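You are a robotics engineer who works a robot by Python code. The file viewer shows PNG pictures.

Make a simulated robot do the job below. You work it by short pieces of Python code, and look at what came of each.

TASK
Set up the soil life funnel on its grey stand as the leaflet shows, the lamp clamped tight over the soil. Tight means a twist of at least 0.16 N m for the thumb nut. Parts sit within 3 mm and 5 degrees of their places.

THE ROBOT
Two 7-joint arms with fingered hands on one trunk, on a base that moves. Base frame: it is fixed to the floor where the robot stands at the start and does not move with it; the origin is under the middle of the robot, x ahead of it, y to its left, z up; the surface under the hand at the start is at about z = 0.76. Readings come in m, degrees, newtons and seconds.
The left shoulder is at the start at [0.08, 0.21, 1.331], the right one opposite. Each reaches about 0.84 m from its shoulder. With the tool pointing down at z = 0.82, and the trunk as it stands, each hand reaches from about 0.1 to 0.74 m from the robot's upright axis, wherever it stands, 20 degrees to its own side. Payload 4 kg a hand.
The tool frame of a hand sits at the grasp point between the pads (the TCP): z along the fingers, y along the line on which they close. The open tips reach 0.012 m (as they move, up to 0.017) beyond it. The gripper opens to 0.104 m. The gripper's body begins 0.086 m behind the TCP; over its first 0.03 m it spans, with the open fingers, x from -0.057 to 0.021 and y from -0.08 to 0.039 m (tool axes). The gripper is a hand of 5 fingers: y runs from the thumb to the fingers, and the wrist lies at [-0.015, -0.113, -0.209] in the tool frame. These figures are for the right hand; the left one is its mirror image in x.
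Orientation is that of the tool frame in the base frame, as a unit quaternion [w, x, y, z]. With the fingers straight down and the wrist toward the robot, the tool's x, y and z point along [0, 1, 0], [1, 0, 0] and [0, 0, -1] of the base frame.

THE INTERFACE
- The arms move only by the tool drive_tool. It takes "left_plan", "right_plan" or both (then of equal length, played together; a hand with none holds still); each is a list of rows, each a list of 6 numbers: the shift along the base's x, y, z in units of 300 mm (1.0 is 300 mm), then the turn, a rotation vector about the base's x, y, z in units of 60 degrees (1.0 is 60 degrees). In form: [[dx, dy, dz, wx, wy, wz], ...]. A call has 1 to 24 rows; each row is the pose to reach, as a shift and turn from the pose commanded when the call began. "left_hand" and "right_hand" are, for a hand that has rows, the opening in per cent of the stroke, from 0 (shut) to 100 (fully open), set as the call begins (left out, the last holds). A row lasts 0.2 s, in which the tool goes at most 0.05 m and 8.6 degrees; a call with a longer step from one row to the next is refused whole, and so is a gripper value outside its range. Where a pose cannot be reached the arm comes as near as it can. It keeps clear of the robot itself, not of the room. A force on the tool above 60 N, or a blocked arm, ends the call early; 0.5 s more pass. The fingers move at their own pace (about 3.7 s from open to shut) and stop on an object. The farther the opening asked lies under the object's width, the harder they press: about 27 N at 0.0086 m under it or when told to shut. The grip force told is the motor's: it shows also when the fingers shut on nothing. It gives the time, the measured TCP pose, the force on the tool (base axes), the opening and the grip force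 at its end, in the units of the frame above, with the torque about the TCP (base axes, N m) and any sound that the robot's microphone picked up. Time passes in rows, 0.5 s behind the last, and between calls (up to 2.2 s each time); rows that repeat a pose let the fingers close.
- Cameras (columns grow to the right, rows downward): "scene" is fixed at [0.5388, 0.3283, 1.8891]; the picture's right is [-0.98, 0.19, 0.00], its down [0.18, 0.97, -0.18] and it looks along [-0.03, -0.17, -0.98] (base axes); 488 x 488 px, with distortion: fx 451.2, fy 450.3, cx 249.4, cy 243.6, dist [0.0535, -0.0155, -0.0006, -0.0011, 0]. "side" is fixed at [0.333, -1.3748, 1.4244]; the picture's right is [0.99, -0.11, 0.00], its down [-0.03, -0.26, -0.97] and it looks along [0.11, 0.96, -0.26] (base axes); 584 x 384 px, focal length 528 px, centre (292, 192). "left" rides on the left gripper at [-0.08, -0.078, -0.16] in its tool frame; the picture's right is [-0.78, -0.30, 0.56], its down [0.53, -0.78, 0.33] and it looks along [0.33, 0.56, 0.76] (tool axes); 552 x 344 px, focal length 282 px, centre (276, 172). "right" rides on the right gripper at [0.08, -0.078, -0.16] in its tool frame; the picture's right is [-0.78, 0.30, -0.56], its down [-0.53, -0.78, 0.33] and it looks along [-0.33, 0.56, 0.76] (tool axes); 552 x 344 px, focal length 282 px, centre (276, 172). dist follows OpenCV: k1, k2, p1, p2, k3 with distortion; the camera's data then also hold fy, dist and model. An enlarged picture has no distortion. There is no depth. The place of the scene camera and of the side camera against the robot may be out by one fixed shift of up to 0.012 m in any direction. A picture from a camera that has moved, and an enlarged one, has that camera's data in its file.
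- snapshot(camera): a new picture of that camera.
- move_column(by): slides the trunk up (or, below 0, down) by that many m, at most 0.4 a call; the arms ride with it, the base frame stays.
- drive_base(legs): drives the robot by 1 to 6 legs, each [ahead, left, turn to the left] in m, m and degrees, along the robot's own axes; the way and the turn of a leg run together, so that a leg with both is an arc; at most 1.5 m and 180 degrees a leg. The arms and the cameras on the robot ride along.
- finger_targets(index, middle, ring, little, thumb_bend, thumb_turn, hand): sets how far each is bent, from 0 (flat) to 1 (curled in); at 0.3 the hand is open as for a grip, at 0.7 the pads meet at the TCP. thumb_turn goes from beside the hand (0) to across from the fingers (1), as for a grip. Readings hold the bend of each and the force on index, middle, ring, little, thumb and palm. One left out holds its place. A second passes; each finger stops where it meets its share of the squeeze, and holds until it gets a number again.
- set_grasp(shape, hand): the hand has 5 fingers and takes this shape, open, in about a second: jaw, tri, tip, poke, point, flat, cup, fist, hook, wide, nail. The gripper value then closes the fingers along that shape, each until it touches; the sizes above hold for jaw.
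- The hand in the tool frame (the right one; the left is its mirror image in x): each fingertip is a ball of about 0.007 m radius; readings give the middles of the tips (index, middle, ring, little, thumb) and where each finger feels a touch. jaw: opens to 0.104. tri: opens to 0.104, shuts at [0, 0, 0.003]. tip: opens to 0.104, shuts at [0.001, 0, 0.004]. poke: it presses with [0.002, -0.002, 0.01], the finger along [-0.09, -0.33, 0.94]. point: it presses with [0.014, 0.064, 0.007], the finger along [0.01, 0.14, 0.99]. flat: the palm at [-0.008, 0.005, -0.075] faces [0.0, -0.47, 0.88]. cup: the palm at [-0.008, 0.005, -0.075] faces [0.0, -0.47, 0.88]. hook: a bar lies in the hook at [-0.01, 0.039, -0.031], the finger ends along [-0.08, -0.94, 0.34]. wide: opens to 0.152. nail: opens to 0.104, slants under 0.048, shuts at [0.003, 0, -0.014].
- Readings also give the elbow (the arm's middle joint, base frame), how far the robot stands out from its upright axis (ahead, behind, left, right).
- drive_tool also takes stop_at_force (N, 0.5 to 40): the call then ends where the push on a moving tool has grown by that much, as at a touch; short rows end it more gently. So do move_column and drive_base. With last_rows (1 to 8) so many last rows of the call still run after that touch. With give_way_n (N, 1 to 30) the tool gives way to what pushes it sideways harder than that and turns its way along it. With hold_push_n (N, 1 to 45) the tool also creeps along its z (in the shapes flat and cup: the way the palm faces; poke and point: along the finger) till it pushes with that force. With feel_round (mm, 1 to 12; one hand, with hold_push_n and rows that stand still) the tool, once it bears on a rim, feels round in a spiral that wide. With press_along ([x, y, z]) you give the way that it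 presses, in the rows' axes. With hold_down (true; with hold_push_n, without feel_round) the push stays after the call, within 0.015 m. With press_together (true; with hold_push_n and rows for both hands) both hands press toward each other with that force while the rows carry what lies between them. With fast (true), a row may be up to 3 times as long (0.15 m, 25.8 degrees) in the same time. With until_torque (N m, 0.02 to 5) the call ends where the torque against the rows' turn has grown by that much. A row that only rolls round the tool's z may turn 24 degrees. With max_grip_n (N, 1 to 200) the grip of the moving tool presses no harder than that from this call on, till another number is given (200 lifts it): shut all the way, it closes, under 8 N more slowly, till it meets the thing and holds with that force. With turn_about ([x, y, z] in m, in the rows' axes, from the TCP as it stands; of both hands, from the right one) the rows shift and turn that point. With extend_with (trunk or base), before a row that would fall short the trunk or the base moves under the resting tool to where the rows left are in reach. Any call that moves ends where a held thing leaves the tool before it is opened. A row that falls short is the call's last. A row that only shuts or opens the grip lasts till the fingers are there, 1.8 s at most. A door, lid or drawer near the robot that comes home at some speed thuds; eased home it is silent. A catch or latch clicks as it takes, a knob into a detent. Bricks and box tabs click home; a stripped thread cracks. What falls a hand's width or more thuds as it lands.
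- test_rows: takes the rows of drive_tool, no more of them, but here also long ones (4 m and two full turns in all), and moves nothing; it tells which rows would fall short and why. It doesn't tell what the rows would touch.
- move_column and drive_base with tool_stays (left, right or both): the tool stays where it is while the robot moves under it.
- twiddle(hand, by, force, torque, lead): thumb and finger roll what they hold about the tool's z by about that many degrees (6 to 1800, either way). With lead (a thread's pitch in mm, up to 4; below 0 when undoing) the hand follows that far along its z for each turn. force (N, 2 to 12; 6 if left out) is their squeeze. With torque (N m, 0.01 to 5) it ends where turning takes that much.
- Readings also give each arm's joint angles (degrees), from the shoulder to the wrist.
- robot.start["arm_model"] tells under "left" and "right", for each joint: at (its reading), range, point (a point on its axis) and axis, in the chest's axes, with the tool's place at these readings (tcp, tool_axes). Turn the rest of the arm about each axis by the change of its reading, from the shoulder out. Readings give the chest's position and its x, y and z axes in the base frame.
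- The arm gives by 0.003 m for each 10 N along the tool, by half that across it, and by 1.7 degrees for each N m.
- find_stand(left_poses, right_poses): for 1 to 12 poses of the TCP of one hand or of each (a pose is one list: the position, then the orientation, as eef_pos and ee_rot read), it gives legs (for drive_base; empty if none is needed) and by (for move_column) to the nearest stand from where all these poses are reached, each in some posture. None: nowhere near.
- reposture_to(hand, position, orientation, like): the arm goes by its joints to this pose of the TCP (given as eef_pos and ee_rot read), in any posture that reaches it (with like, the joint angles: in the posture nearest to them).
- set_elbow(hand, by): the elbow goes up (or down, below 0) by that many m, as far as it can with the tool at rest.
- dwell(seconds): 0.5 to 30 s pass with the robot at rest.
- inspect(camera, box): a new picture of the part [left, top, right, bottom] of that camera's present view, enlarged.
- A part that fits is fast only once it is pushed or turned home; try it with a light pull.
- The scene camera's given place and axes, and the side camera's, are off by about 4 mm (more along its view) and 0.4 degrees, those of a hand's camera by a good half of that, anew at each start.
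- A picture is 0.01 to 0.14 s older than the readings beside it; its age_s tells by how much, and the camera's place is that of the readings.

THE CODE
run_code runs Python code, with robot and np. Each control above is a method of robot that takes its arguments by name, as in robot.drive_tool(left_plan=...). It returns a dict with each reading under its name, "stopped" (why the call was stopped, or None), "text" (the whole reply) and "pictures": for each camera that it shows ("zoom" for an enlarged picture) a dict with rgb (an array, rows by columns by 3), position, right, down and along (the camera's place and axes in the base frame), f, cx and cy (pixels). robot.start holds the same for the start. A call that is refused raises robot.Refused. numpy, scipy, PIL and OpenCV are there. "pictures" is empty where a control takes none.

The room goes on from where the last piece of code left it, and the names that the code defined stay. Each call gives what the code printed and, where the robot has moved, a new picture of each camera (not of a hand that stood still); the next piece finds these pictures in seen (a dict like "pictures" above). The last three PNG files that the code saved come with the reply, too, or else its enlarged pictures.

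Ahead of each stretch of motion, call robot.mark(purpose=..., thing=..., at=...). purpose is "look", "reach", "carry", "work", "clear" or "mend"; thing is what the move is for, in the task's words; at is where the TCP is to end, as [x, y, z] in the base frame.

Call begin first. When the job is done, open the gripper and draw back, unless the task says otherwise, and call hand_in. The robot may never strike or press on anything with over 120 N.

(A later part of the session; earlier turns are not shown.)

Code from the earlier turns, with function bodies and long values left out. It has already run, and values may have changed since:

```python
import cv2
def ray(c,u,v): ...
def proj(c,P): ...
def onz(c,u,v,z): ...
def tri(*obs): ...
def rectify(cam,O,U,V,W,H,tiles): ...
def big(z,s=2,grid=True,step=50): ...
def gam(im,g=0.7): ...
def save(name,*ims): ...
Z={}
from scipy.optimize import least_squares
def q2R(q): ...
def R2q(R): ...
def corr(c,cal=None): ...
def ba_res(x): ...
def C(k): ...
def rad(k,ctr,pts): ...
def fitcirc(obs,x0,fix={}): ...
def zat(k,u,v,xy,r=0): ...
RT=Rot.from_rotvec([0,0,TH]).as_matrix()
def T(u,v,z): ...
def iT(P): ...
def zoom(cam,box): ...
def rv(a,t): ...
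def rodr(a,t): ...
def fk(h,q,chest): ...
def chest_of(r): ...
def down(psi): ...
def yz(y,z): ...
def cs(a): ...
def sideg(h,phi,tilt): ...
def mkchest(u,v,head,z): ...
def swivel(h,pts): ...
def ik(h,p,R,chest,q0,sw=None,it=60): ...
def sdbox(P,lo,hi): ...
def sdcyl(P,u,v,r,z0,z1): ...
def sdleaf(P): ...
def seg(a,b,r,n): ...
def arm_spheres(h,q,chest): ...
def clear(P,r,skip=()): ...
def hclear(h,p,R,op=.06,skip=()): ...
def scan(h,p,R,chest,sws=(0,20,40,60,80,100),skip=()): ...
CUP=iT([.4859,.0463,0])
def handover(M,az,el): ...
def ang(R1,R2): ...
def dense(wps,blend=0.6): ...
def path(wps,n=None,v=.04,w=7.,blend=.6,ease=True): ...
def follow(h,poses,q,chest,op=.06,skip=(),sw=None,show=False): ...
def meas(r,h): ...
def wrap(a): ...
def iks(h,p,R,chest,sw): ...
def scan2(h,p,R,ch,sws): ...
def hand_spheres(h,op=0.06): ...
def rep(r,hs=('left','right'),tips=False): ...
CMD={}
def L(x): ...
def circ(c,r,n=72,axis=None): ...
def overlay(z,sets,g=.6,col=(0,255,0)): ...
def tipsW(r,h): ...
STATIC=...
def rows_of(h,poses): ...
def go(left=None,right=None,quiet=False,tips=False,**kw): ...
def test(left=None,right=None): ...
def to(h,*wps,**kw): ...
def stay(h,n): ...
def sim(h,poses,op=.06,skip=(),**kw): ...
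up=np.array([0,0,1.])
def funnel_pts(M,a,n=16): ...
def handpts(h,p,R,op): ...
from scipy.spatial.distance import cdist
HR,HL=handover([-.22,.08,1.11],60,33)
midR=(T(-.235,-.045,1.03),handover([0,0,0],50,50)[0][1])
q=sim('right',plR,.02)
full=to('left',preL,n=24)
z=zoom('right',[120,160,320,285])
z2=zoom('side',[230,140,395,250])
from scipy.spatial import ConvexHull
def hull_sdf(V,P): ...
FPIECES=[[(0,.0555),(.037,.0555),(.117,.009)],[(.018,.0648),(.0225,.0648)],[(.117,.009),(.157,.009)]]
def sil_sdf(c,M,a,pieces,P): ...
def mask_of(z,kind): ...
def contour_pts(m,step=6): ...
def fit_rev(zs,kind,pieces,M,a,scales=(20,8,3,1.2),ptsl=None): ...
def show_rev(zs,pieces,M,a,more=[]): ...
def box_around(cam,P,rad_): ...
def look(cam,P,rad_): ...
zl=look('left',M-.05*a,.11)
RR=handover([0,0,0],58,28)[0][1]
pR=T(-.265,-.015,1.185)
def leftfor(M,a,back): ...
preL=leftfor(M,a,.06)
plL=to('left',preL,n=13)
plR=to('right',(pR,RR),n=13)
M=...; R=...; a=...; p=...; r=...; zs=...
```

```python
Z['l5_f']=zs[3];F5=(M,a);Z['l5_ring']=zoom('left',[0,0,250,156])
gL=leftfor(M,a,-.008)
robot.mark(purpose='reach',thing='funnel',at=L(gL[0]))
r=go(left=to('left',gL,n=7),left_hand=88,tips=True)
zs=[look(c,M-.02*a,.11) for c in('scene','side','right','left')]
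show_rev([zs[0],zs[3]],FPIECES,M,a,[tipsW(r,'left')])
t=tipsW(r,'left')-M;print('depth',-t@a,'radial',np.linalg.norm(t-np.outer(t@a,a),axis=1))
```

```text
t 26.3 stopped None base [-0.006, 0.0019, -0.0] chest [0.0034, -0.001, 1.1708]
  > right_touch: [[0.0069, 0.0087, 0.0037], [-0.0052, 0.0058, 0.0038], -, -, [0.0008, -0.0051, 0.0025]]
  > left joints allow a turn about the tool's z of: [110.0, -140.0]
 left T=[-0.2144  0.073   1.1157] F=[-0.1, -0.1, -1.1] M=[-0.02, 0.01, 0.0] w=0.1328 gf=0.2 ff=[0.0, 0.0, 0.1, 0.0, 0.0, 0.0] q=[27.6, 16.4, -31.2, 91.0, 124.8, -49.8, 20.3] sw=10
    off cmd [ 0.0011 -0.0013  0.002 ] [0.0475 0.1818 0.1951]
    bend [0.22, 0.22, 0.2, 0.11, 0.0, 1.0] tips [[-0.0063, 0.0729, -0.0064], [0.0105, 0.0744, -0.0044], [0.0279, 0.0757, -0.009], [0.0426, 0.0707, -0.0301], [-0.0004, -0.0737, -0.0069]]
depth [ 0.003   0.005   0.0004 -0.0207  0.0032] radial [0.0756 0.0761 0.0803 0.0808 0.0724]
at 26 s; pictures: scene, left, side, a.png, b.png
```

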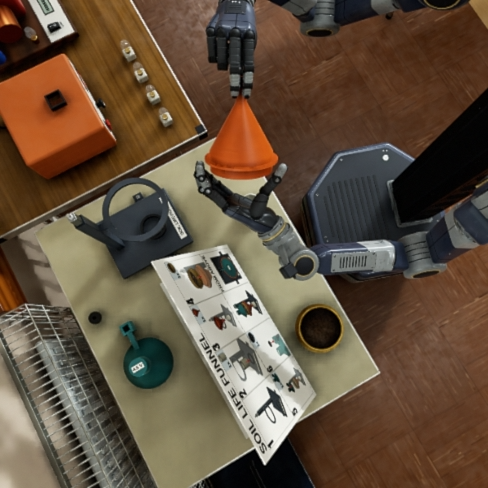

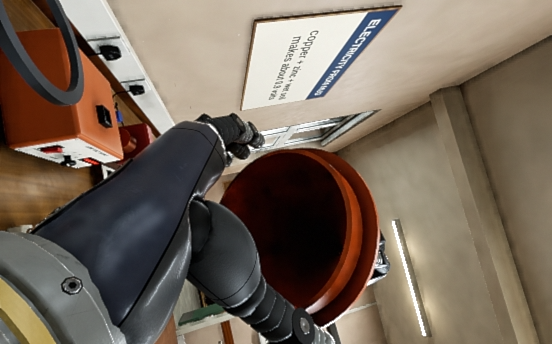

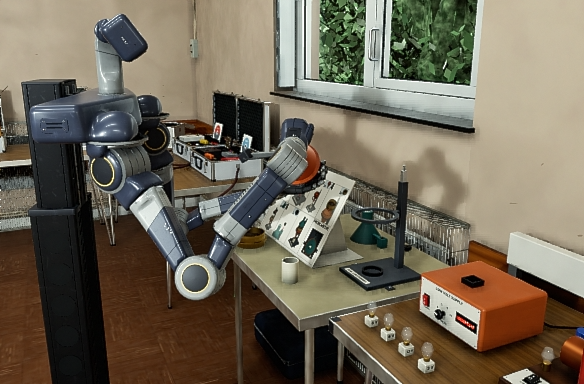

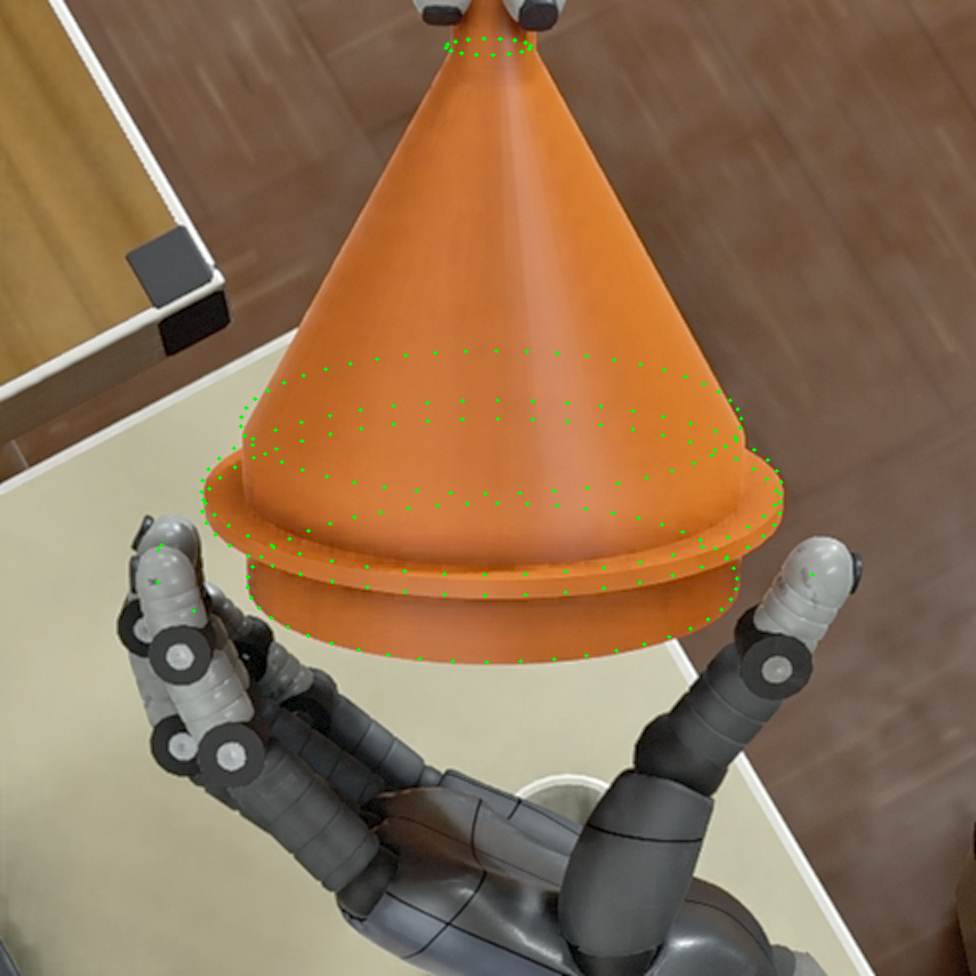

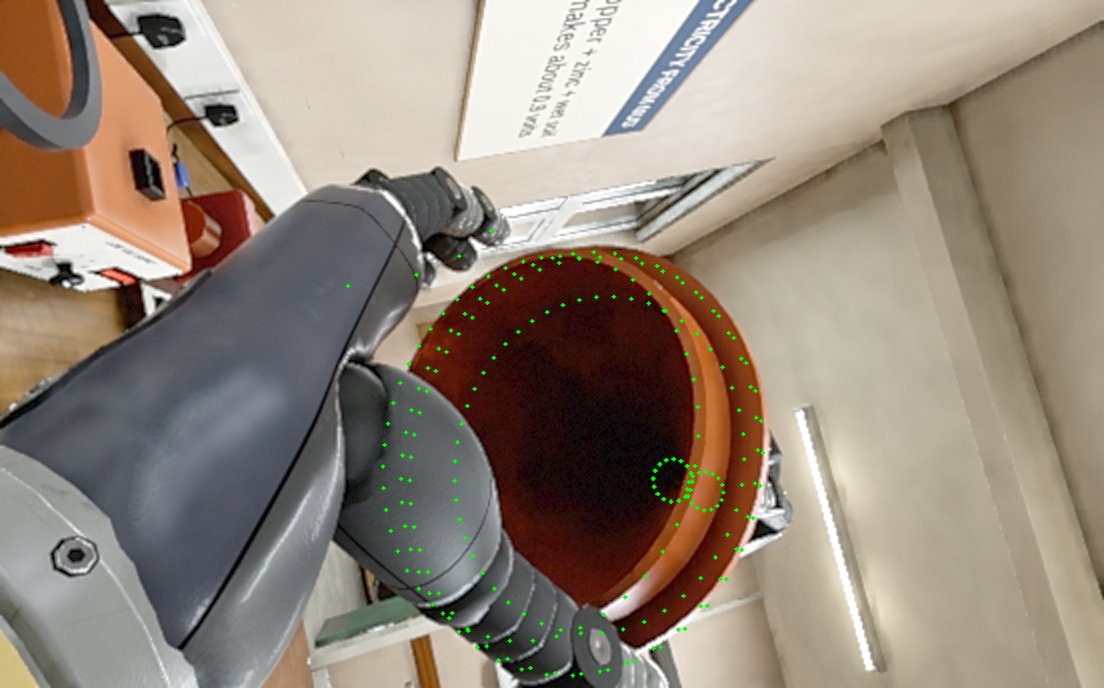

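```python
g2=(gL[0]-.0028*gL[1][:,1],gL[1])
r=go(left=[g2]*7,left_hand=60,max_grip_n=15,tips=True);rep(r,('right',))
zs=[look(c,M-.03*a,.11) for c in('scene','side','right','left')]
M2,a2=fit_rev(zs[:3],'orange',FPIECES,M,a)
show_rev([zs[0],zs[3]],FPIECES,M2,a2,[tipsW(r,'left')])
t=tipsW(r,'left')-M2;print('depth',-t@a2,'radial',np.linalg.norm(t-np.outer(t@a2,a2),axis=1))
```

```text
t 27.8 stopped None base [-0.006, 0.0019, -0.0] chest [0.0034, -0.001, 1.1708]
  > left_mean force: [1.24, 1.14, 0.14]
  > left_touch: [[-0.0064, 0.053, -0.008], [0.0081, 0.0627, 0.0103], [0.0264, 0.0491, -0.0003], -, [-0.0007, -0.0573, -0.0074]]
  > right_mean force: [-1.45, -1.22, 0.19]
  > right_touch: [[0.0068, 0.009, 0.0042], [-0.0051, 0.0058, 0.003], -, -, [0.0013, -0.0047, 0.0028]]
  > left joints allow a turn about the tool's z of: [110.0, -140.0]
 left T=[-0.2164  0.0762  1.1144] F=[1.3, 2.0, 0.4] M=[0.07, 0.05, 0.06] w=0.1094 gf=15.0 ff=[9.9, 5.3, 1.2, 0.1, 14.7, 0.0] q=[27.8, 16.1, -31.1, 91.1, 124.9, -50.3, 20.2] sw=10
    off cmd [0.0016 0.0005 0.0007] [-0.1627  0.1544  0.0521]
    bend [0.29, 0.29, 0.34, 0.35, 0.38, 0.97] tips [[-0.0052, 0.0618, 0.0027], [0.0105, 0.061, 0.0036], [0.0278, 0.054, -0.0006], [0.0432, 0.0537, -0.0171], [-0.0021, -0.0619, -0.0004]]
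t 27.8 stopped None base [-0.006, 0.0019, -0.0] chest [0.0034, -0.001, 1.1708]
  > left_mean force: [1.24, 1.14, 0.14]
  > left_touch: [[-0.0064, 0.053, -0.008], [0.0081, 0.0627, 0.0103], [0.0264, 0.0491, -0.0003], -, [-0.0007, -0.0573, -0.0074]]
  > right_mean force: [-1.45, -1.22, 0.19]
  > right_touch: [[0.0068, 0.009, 0.0042], [-0.0051, 0.0058, 0.003], -, -, [0.0013, -0.0047, 0.0028]]
  > left joints allow a turn about the tool's z of: [110.0, -140.0]
 right T=[-0.2655 -0.017   1.1854] F=[-1.8, -1.4, 1.6] M=[-0.03, 0.0, 0.06] w=0.0062 gf=16.3 ff=[11.7, 13.2, 0.0, 0.1, 15.2, 0.1] q=[31.6, 47.3, -26.8, 96.7, 108.0, -67.8, -42.9] sw=19
    off cmd [-0.0005 -0.002   0.0004] [-0.0594 -0.0494 -0.2137]
fit n [147, 89, 200] rms 1.32 M [-0.2163  0.0782  1.1048] a [ 0.3798  0.6996 -0.6052]
depth [ 0.0105  0.0116  0.0077 -0.0086  0.0063] radial [0.0637 0.0619 0.0588 0.066  0.0617]
at 28 s; pictures: scene, left, side, a.png, b.png
```

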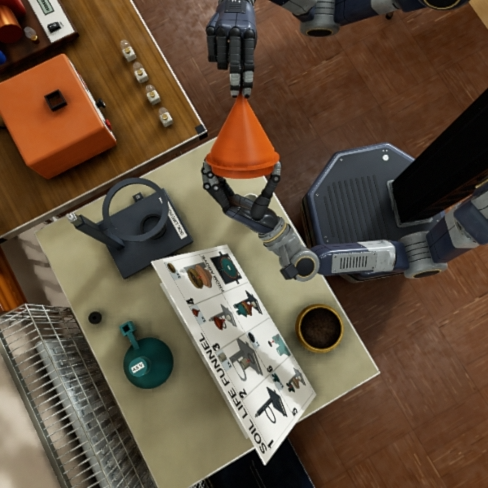

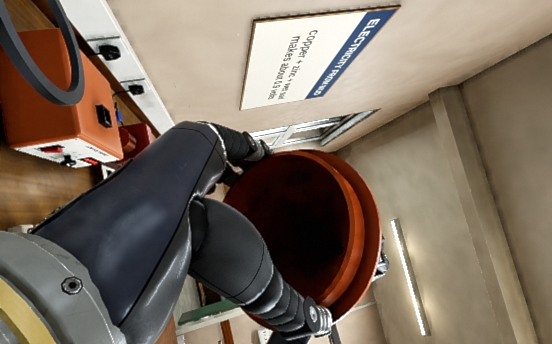

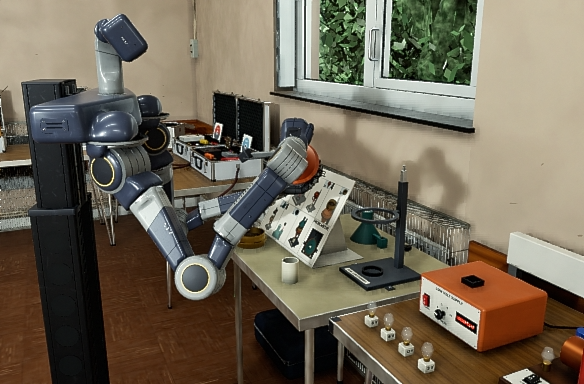

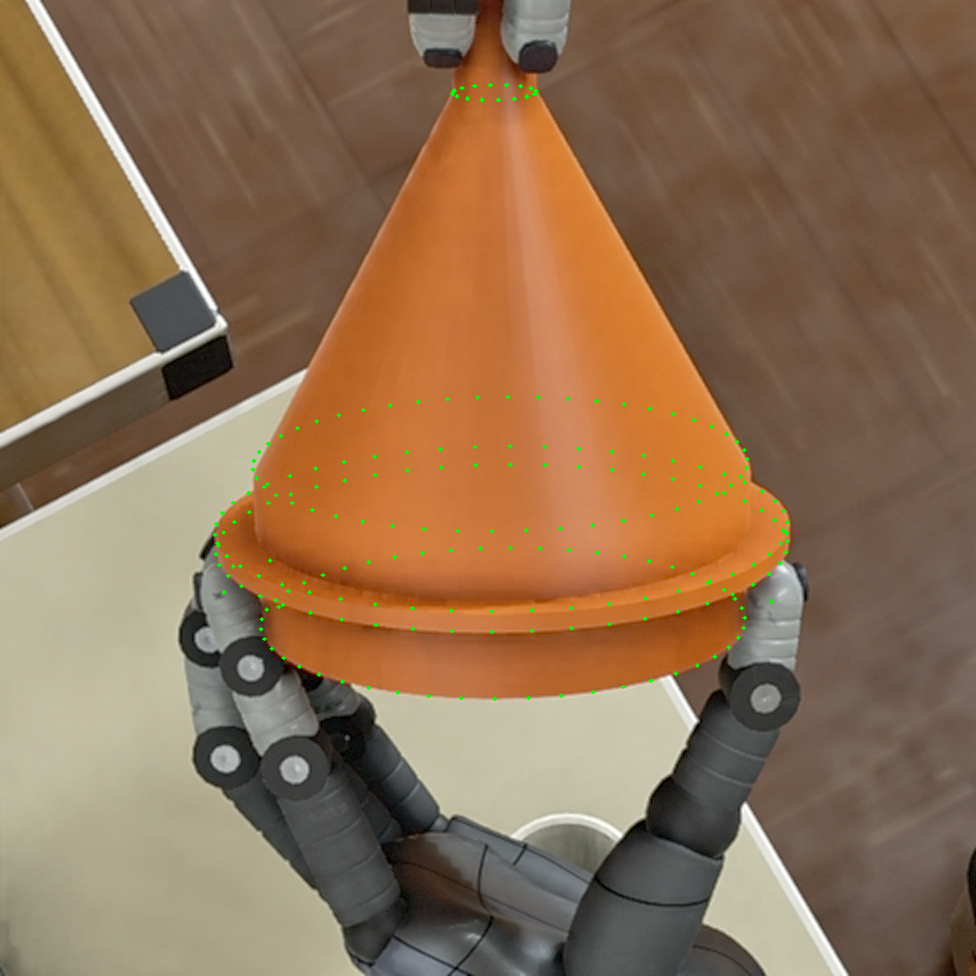

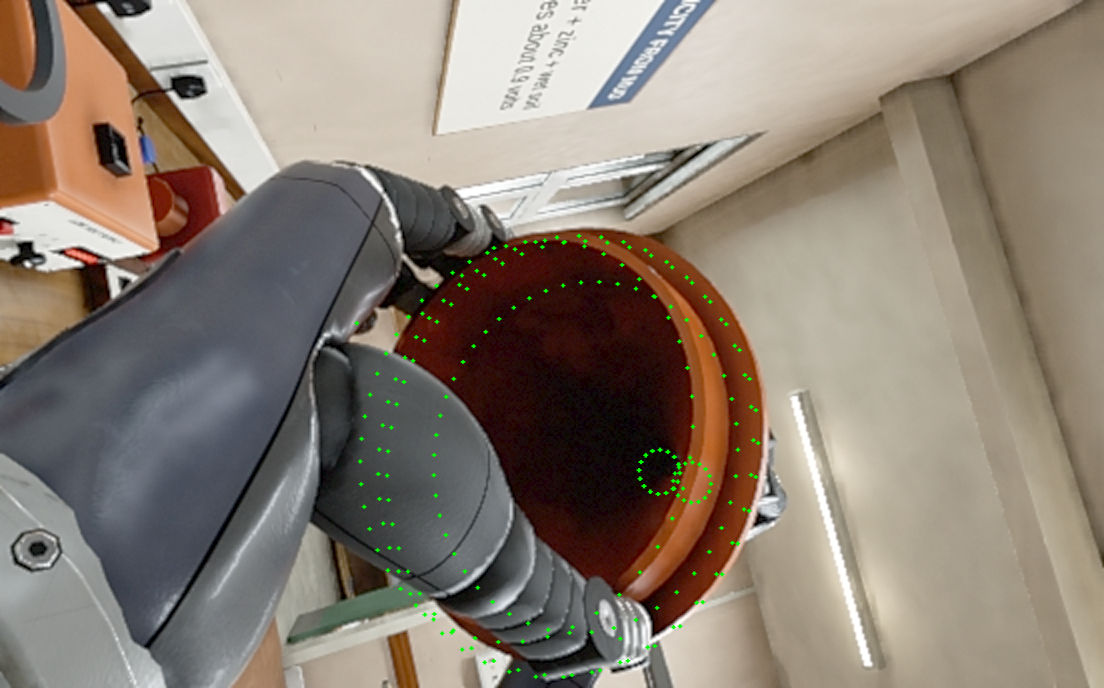

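```python
Z['l6_f']=zs[3];F6=(M2,a2)
robot.mark(purpose='clear',thing='funnel',at=L(pR-.05*RR[:,2]))
r=go(right=stay('right',1),right_hand=45,quiet=True);rep(r,tips=True)
zs=[look(c,M-.03*a,.11) for c in('scene','side','right','left')]
M2,a2=fit_rev(zs[:3],'orange',FPIECES,M2,a2)
p,R=meas(r,'left');print('in tool',(M2-p)@R,a2@R)
show_rev([zs[0],zs[2]],FPIECES,M2,a2,[tipsW(r,'left')])
```

```text
t 29.5 stopped None base [-0.006, 0.0019, -0.0] chest [0.0034, -0.001, 1.1708]
  > left_mean force: [0.68, 0.79, -0.12]
  > left_touch: [[-0.006, 0.053, -0.0071], [0.008, 0.0625, 0.0112], [0.0264, 0.0494, -0.0001], -, [0.0004, -0.0569, -0.0064]]
  > right_mean force: [-0.43, -0.76, 0.37]
  > right joints allow a turn about the tool's z of: [190.0, -140.0]
 left T=[-0.2174  0.0745  1.1149] F=[-0.4, 0.5, 0.3] M=[0.05, 0.0, -0.02] w=0.1091 gf=15.0 ff=[9.7, 6.2, 2.0, 0.0, 16.6, 0.0] q=[27.8, 16.2, -31.1, 91.1, 124.9, -50.4, 20.2] sw=10
    off cmd [ 0.0006 -0.0012  0.0012] [ 0.0052 -0.0015 -0.1707]
    bend [0.29, 0.29, 0.34, 0.35, 0.38, 0.97] tips [[-0.0062, 0.0595, 0.0016], [0.0105, 0.061, 0.0036], [0.0278, 0.054, -0.0006], [0.0432, 0.0537, -0.0171], [0.0, -0.0623, 0.0002]]
 right T=[-0.2657 -0.0153  1.1862] F=[-0.6, -0.2, 0.0] M=[-0.04, 0.02, -0.01] w=0.0466 gf=0.0 ff=[0.0, 0.0, 0.0, 0.0, 0.0, 0.1] q=[31.5, 47.2, -26.9, 96.7, 107.9, -67.7, -43.0] sw=19
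    off cmd [-0.0007 -0.0003  0.0012] [-0.0594 -0.0494 -0.2137]
    bend [0.52, 0.52, 0.95, 0.96, 0.53, 1.0] tips [[0.008, 0.0309, 0.004], [-0.0098, 0.0308, 0.0038], [-0.025, -0.0065, -0.0542], [-0.0377, -0.0079, -0.062], [0.0006, -0.0308, 0.0035]]
fit n [144, 89, 211] rms 1.29 M [-0.2174  0.0773  1.1065] a [ 0.3862  0.7042 -0.5958]
in tool [ 0.0051 -0.0014 -0.0071] [-0.0249 -0.0096 -0.9996]
at 30 s; pictures: scene, right, side, a.png, b.png
```

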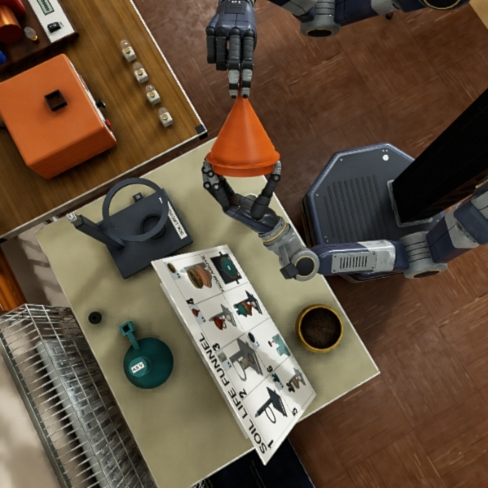

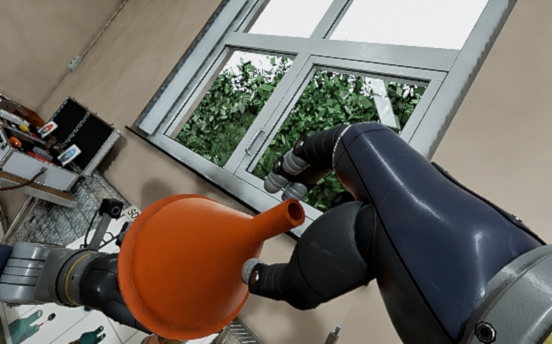

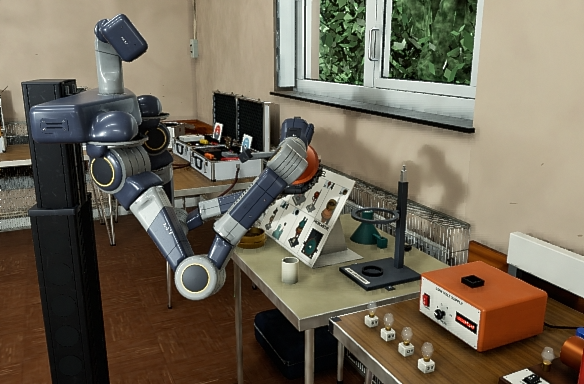

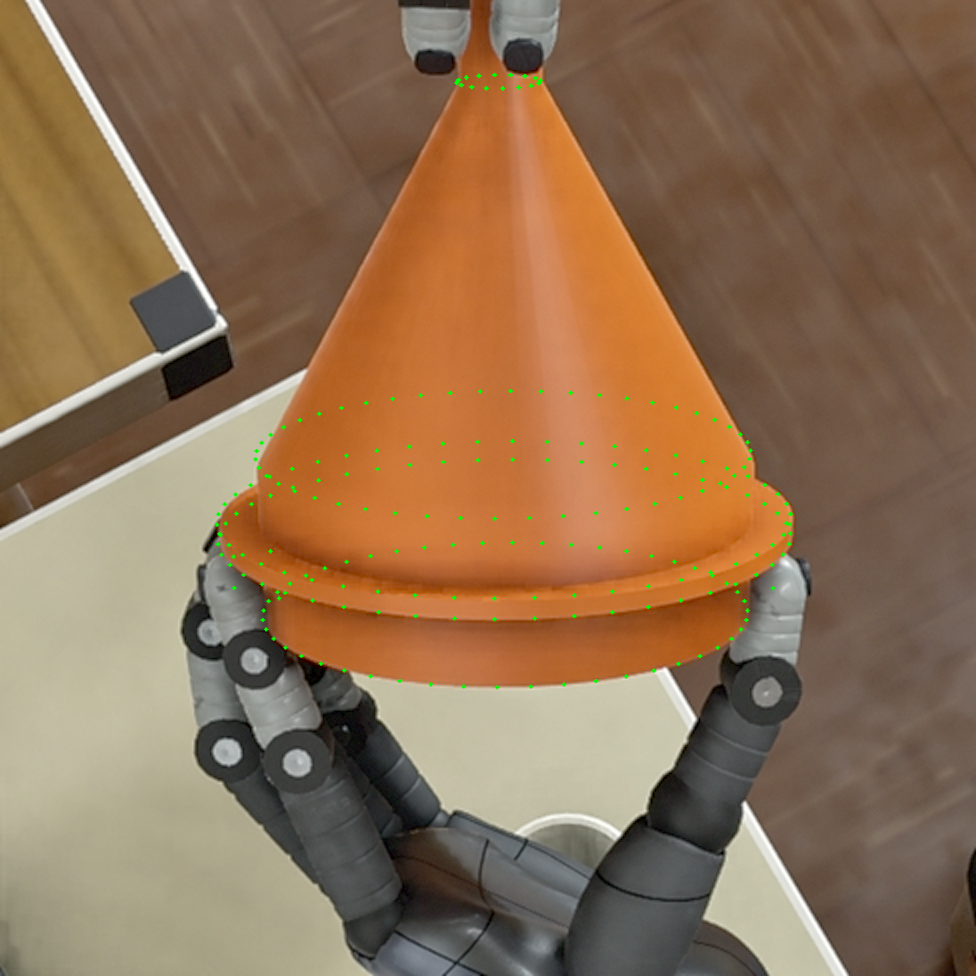

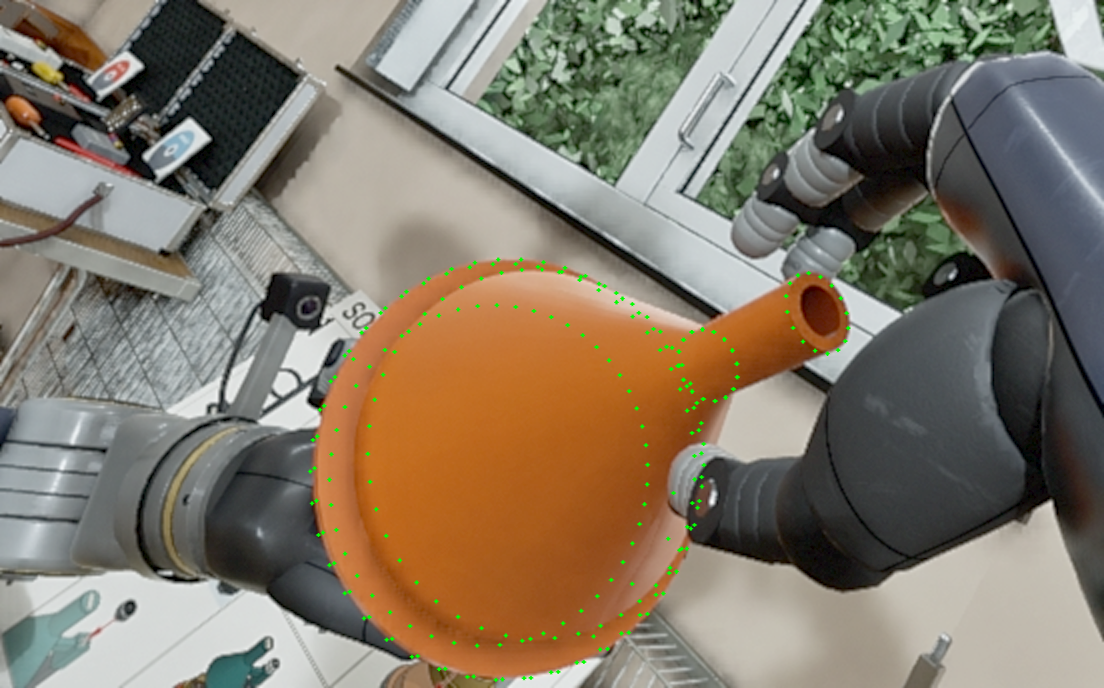

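```python
pL,RL=CMD['left'];Mt,at_=(M2-p)@R,a2@R
g=T(CUP[0],CUP[1],.810)
waitL=(T(-.16,.25,1.13),down(-48))
plL=to('left',(pL+.055*a2,RL),waitL,n=24,blend=.4);sim('left',plL,.11)
print(min((clear(funnel_pts(p+R@Mt,R@at_),0) for p,R in plL),key=lambda x:x[1]))
for phi in(35,45,55):
    Rc=sideg('right',phi,35)
    plR=to('right',(pR-.045*a2,RR),(g-.075*Rc[:,2],Rc),n=24,blend=.3);q=sim('right',plR,.085)
    q=follow('right',path([plR[-1],(g,Rc)]),q,chest_of(r),.085,('table',))
    Rc2=sideg('right',45,35)
    q=follow('right',path([(g,Rc),(g+.04*up,Rc),(T(0,0,.845),Rc2),(T(0,0,.824),Rc2)]),q,chest_of(r),.05,('cup0',))
    print([round(float((cdist(handpts('right',*rr,.06)[0],funnel_pts(p+R@Mt,R@at_,32))-hand_spheres('right',.06)[1][:,None]).min()),3) for (p,R),rr in zip(plL,plR)])
```

```text
left n=24 q=[50, 83, -44, 93, 79, -100, 5] sw=50 err=0.0001 dq=6 arm=('leaflet', 0.091) hand=('leaflet', 0.097) minq2=16 minq6=53 elbow=[-0.3236  0.5253  1.1205]
('leaflet', 0.103)
  right n=24 q=[60, -45, -59, 112, -3, -29, 28] sw=-58 err=0.0000 dq=7 arm=('table', 0.231) hand=('cup0', 0.048) minq2=2 minq6=29 elbow=[-0.7634  0.1706  0.9659]
  right n=4 q=[71, -45, -67, 95, -7, -19, 28] sw=-63 err=0.0000 dq=6 arm=('table', 0.165) hand=('cup0', 0.006) minq2=45 minq6=19 elbow=[-0.7216  0.1785  0.9658]
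  right n=9 q=[107, -57, -90, 59, 4, -34, -11] sw=-72 err=0.2940 dq=13 arm=('table', 0.11) hand=('sbase', 0.018) minq2=45 minq6=21 elbow=[-0.5716  0.1758  1.0072]
[0.017, 0.029, 0.054, 0.05, 0.047, 0.046, 0.047, 0.048, 0.05, 0.053, 0.057, 0.064, 0.074, 0.085, 0.099, 0.114, 0.132, 0.149, 0.167, 0.186, 0.207, 0.229, 0.244, 0.244]
  right n=24 q=[49, -24, -57, 112, 6, -39, 38] sw=-28 err=0.0001 dq=6 arm=('table', 0.222) hand=('cup0', 0.048) minq2=0 minq6=39 elbow=[-0.7666  0.0731  0.9001]
  right n=4 q=[63, -23, -75, 97, -4, -29, 46] sw=-31 err=0.0000 dq=7 arm=('table', 0.162) hand=('cup0', 0.006) minq2=23 minq6=29 elbow=[-0.738   0.0772  0.8964]
  right n=9 q=[107, -57, -90, 59, 4, -34, -11] sw=-72 err=0.2940 dq=29 arm=('table', 0.11) hand=('sbase', 0.018) minq2=23 minq6=32 elbow=[-0.5716  0.1758  1.0072]
[0.018, 0.028, 0.055, 0.051, 0.049, 0.048, 0.049, 0.049, 0.051, 0.054, 0.058, 0.065, 0.074, 0.086, 0.099, 0.115, 0.132, 0.152, 0.173, 0.193, 0.214, 0.236, 0.251, 0.259]
  right n=24 q=[39, -10, -48, 109, 23, -46, 33] sw=-10 err=0.0001 dq=6 arm=('table', 0.206) hand=('cup0', 0.048) minq2=1 minq6=46 elbow=[-0.7479  0.006   0.8772]
  right n=4 q=[37, -2, -61, 96, 9, -33, 55] sw=-2 err=0.0000 dq=8 arm=('table', 0.153) hand=('cup0', 0.006) minq2=2 minq6=33 elbow=[-0.7262 -0.0347  0.871 ]
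  right n=9 q=[0, 50, -51, 41, 9, -20, 99] sw=42 err=0.0000 dq=12 arm=('ring', 0.103) hand=('sbase', 0.018) minq2=0 minq6=20 elbow=[-0.4956 -0.125   0.9681]
[0.018, 0.027, 0.055, 0.052, 0.05, 0.05, 0.05, 0.05, 0.051, 0.054, 0.059, 0.066, 0.075, 0.086, 0.099, 0.114, 0.131, 0.151, 0.171, 0.194, 0.218, 0.242, 0.257, 0.265]
at 30 s; pictures: none, as the robot has not moved
```

```python
for phi in(68,78,88):
    Rc=sideg('right',phi,35)
    plR=to('right',(pR-.045*a2,RR),(g-.075*Rc[:,2],Rc),n=24,blend=.3);q=sim('right',plR,.085)
    q=follow('right',path([plR[-1],(g,Rc)]),q,chest_of(r),.085,('table',))
    for p2 in(45,55):
        Rc2=sideg('right',p2,35)
        follow('right',path([(g,Rc),(g+.04*up,Rc),(T(0,0,.845),Rc2),(T(0,0,.824),Rc2)]),q,chest_of(r),.05,('cup0',))
    print(min([round(float((cdist(handpts('right',*rr,.06)[0],funnel_pts(p+R@Mt,R@at_,32))-hand_spheres('right',.06)[1][:,None]).min()),3) for (p,R),rr in zip(plL,plR)][2:]))
```

```text
right n=24 q=[38, 3, -44, 101, 43, -54, 22] sw=3 err=0.0001 dq=4 arm=('table', 0.18) hand=('cup0', 0.048) minq2=3 minq6=54 elbow=[-0.7115 -0.0499  0.8702]
  right n=4 q=[30, 5, -50, 92, 37, -39, 29] sw=5 err=0.0000 dq=5 arm=('table', 0.133) hand=('cup0', 0.006) minq2=3 minq6=39 elbow=[-0.7037 -0.0604  0.8706]
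  right n=9 q=[-5, 47, -35, 41, 9, -21, 84] sw=27 err=0.0001 dq=11 arm=('ring', 0.105) hand=('sbase', 0.018) minq2=6 minq6=21 elbow=[-0.5029 -0.0994  0.9524]
  right n=9 q=[0, 52, -46, 35, 54, -17, 46] sw=38 err=0.0001 dq=12 arm=('ring', 0.097) hand=('sbase', 0.018) minq2=6 minq6=17 elbow=[-0.4908 -0.1257  0.9734]
0.051
  right n=24 q=[37, 14, -45, 93, 56, -59, 14] sw=11 err=0.0001 dq=3 arm=('table', 0.162) hand=('cup0', 0.048) minq2=14 minq6=59 elbow=[-0.681  -0.0949  0.8755]
  right n=4 q=[29, 12, -49, 87, 53, -46, 16] sw=11 err=0.0000 dq=4 arm=('table', 0.117) hand=('cup0', 0.006) minq2=12 minq6=46 elbow=[-0.6801 -0.0861  0.8741]
  right n=9 q=[-7, 46, -30, 41, 9, -21, 81] sw=23 err=0.0000 dq=10 arm=('ring', 0.105) hand=('sbase', 0.018) minq2=13 minq6=21 elbow=[-0.5043 -0.0918  0.9492]
  right n=9 q=[-1, 51, -40, 35, 52, -18, 43] sw=33 err=0.0001 dq=11 arm=('ring', 0.097) hand=('sbase', 0.018) minq2=13 minq6=18 elbow=[-0.4925 -0.1182  0.9686]
0.051
  right n=24 q=[35, 24, -47, 83, 69, -62, 7] sw=20 err=0.0001 dq=3 arm=('table', 0.147) hand=('cup0', 0.048) minq2=24 minq6=62 elbow=[-0.6476 -0.136   0.8905]
  right n=4 q=[28, 19, -50, 80, 66, -52, 6] sw=18 err=0.0000 dq=4 arm=('table', 0.105) hand=('cup0', 0.006) minq2=19 minq6=52 elbow=[-0.6524 -0.1144  0.8832]
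  right n=9 q=[-7, 46, -28, 41, 9, -21, 80] sw=22 err=0.0001 dq=12 arm=('ring', 0.105) hand=('sbase', 0.018) minq2=20 minq6=21 elbow=[-0.5047 -0.0897  0.9484]
  right n=9 q=[-2, 51, -39, 35, 52, -18, 43] sw=33 err=0.0000 dq=10 arm=('ring', 0.097) hand=('sbase', 0.018) minq2=20 minq6=18 elbow=[-0.4927 -0.1169  0.9678]
0.051
at 30 s; pictures: none, as the robot has not moved
```

```python
Rc=sideg('right',80,35)
plR=to('right',(pR-.05*a2,RR),(g-.075*Rc[:,2],Rc),n=24,blend=.3)
if test(plL,plR):
    robot.mark(purpose='reach',thing='cup',at=L(g))
    r=go(left=plL,right=plR,right_hand=76,tips=True)
    cupm=[circ(T(CUP[0],CUP[1],.826),.0247),circ(T(CUP[0],CUP[1],.76),.0247)]
    z=look('right',g,.08);save('a.png',overlay(z,cupm+STATIC))
    p,R=meas(r,'left');M=p+R@Mt;a=R@at_
    zs=[look(c,M-.05*a,.11) for c in('scene','side','left')]
    save('b.png',overlay(zs[1],[funnel_pts(M,a,32)]));save('c.png',overlay(zs[2],[funnel_pts(M,a,32)]+STATIC))
```

```text
['every row is in reach']
t 35.4 stopped None base [-0.006, 0.0019, -0.0] chest [0.0026, 0.0011, 1.171]
  > left_touch: [[-0.0061, 0.0525, -0.0054], [0.0104, 0.0539, 0.0027], [0.0254, 0.0483, 0.0008], -, [-0.0007, -0.0576, -0.0062]]
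  > left joints allow a turn about the tool's z of: [80.0, -70.0]
  > right joints allow a turn about the tool's z of: [180.0, -140.0]
 left T=[-0.1592  0.2494  1.1291] F=[0.0, 0.4, -1.3] M=[0.0, 0.02, 0.0] w=0.1074 gf=14.7 ff=[10.7, 2.1, 2.6, 0.0, 15.7, 0.0] q=[50.7, 83.9, -44.8, 94.0, 79.5, -98.9, 6.4] sw=51
    off cmd [ 0.0008 -0.0006 -0.0009] [0.201  0.1588 0.0129]
    bend [0.28, 0.31, 0.35, 0.35, 0.38, 0.97] tips [[-0.005, 0.0609, 0.0018], [0.0111, 0.0584, 0.0033], [0.0268, 0.0533, 0.0006], [0.0432, 0.0537, -0.0171], [-0.0001, -0.0631, 0.0001]]
 right T=[-0.2455  0.0158  0.8535] F=[0.2, -0.9, 0.9] M=[0.03, -0.02, 0.03] w=0.0798 gf=0.0 ff=[0.1, 0.1, 0.0, 0.0, 0.0, 0.0] q=[36.8, 14.8, -44.6, 91.9, 58.9, -60.3, 12.0] sw=12
    off cmd [-0.0004 -0.0001  0.0005] [0.0817 0.0969 0.0602]
    bend [0.4, 0.4, 0.95, 0.96, 0.39, 0.99] tips [[0.0093, 0.0459, 0.0036], [-0.0086, 0.0456, 0.0032], [-0.025, -0.0065, -0.0542], [-0.0357, -0.0083, -0.0622], [0.0005, -0.0469, 0.0034]]
at 35 s; pictures: scene, right, left, side, a.png, b.png, c.png
```

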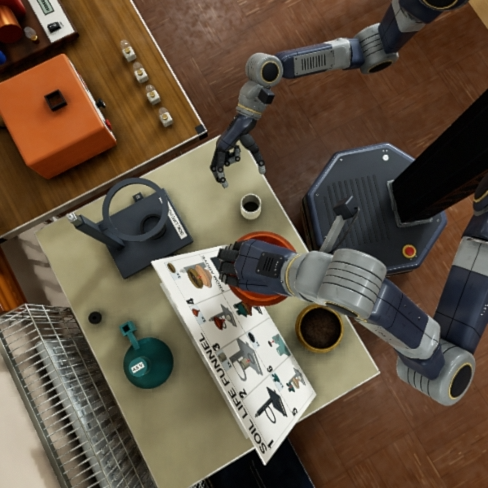

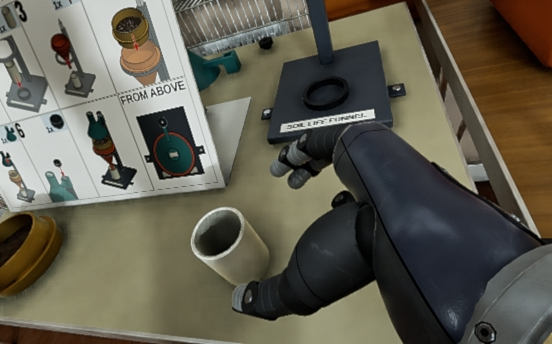

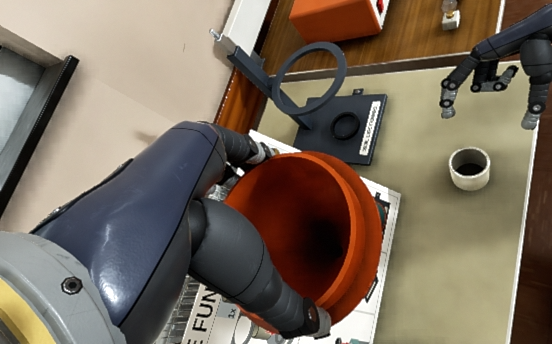

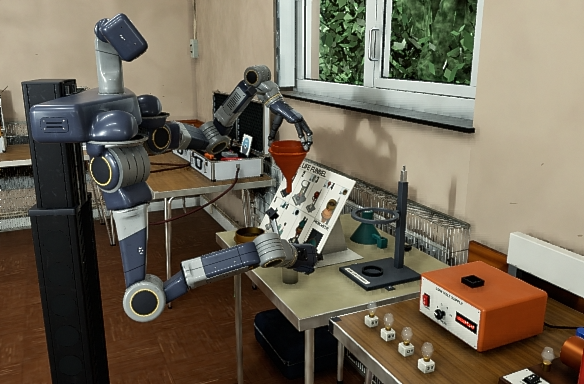

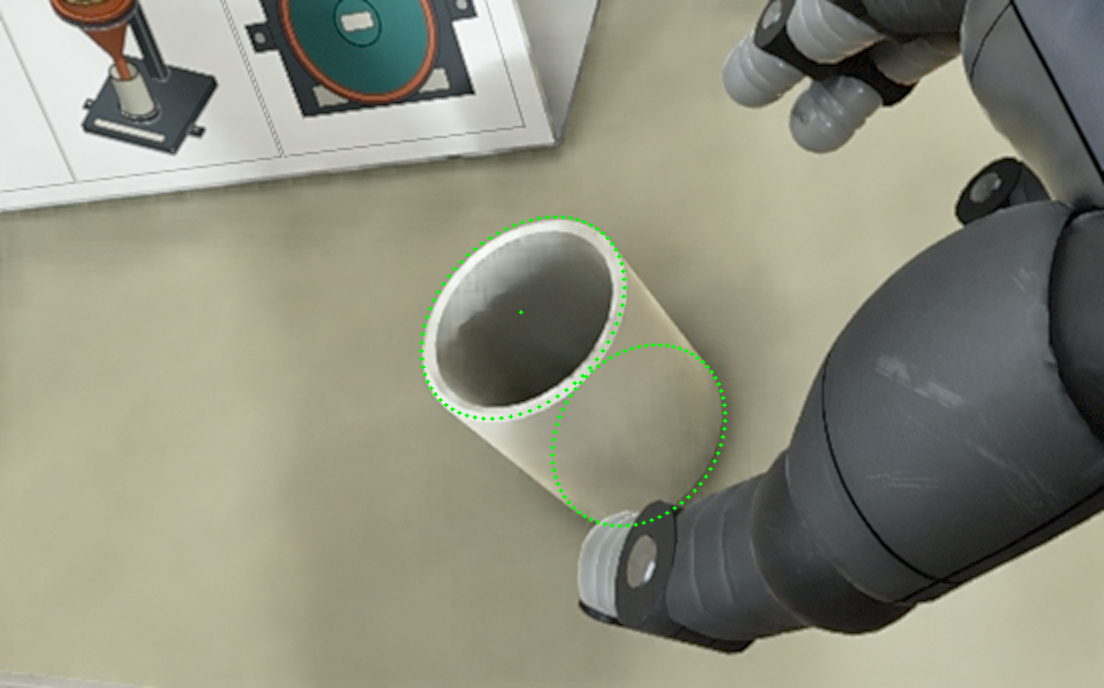

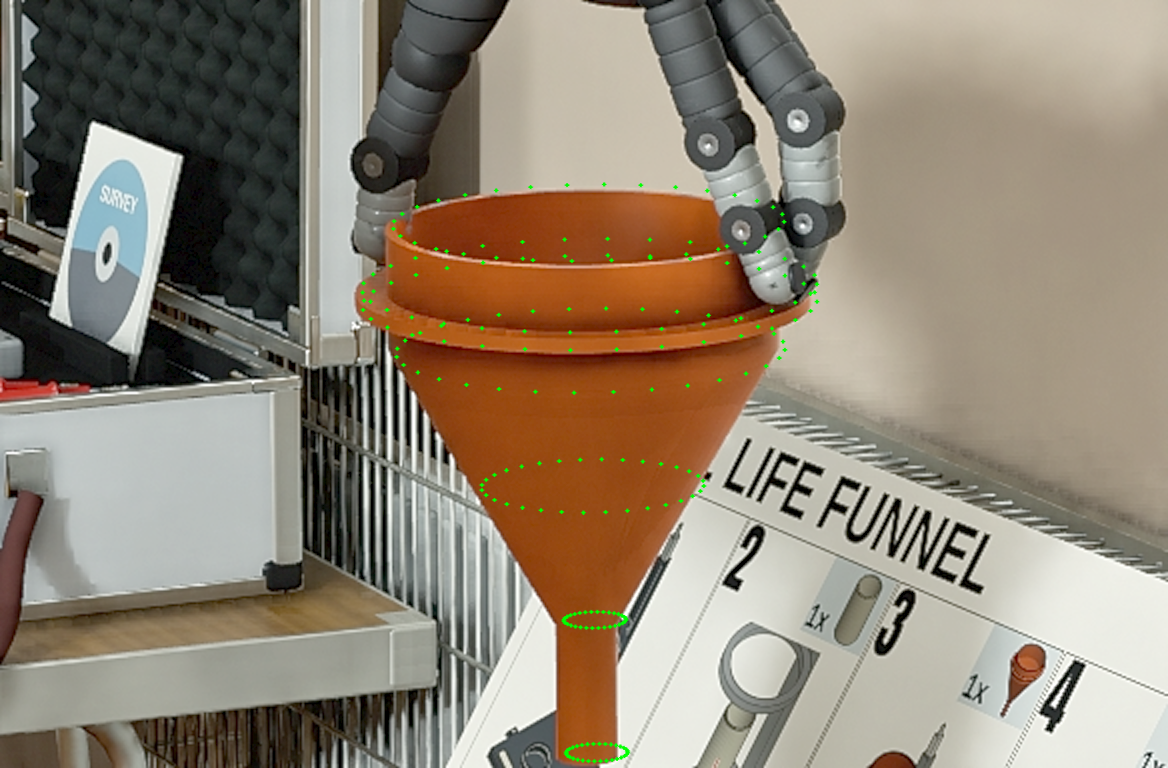

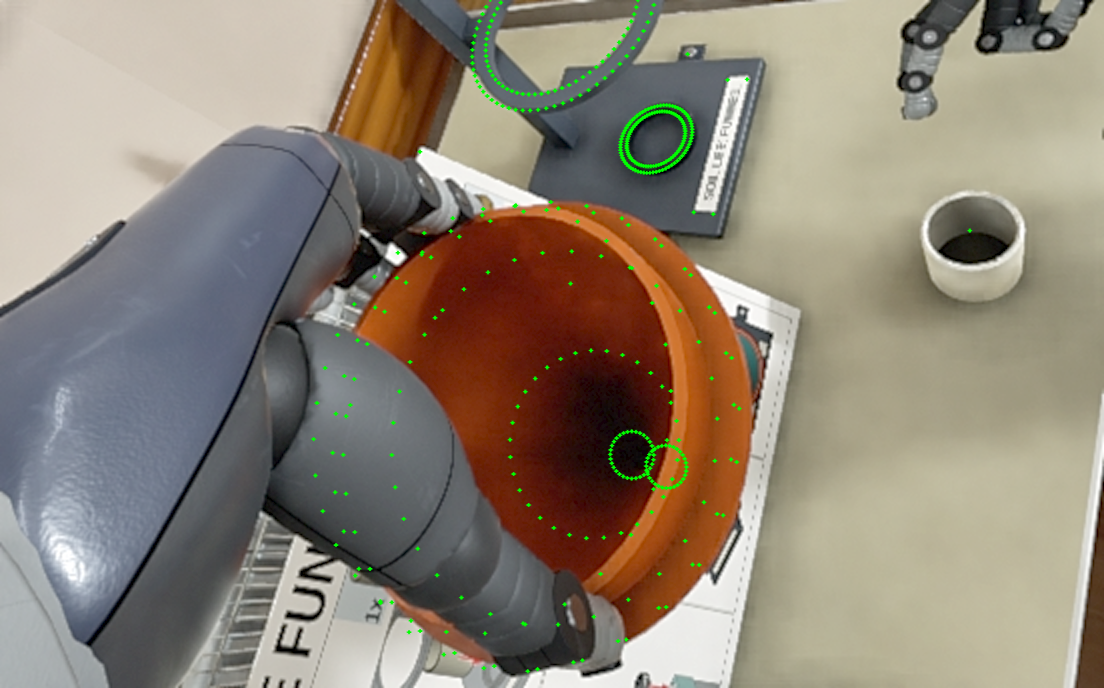

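```python
Z['l7_f']=zoom('left',[200,140,420,277]);Z['l7_st']=zoom('left',[195,20,425,163]);Z['l7_cup']=zoom('left',[400,110,552,205])
gc=g-.0035*Rc[:,2]
r=go(right=to('right',(gc,Rc),n=6),right_hand=70)
z=look('right',g,.06);z2=look('scene',g,.08);save('a.png',overlay(z,cupm+[tipsW(r,'right')]));save('b.png',overlay(z2,cupm+[tipsW(r,'right')]))
```

```text
t 37.0 stopped None base [-0.006, 0.0019, -0.0] chest [0.0026, 0.0013, 1.171]
  > left_touch: [[-0.0062, 0.0523, -0.0057], [0.0118, 0.053, 0.0027], [0.0265, 0.0482, 0.0009], -, [0.0006, -0.0563, -0.0059]]
  > right joints allow a turn about the tool's z of: [180.0, -120.0]
 right T=[-0.2366  0.0752  0.8127] F=[0.5, -0.5, 0.7] M=[0.03, -0.01, 0.02] w=0.0712 gf=0.1 ff=[0.0, 0.0, 0.0, 0.0, 0.1, 0.0] q=[29.2, 12.3, -47.4, 86.4, 55.7, -48.4, 12.6] sw=11
    off cmd [-0.0017  0.0016  0.0007] [0.0298 0.1843 0.1003]
at 37 s; pictures: scene, right, side, a.png, b.png
```

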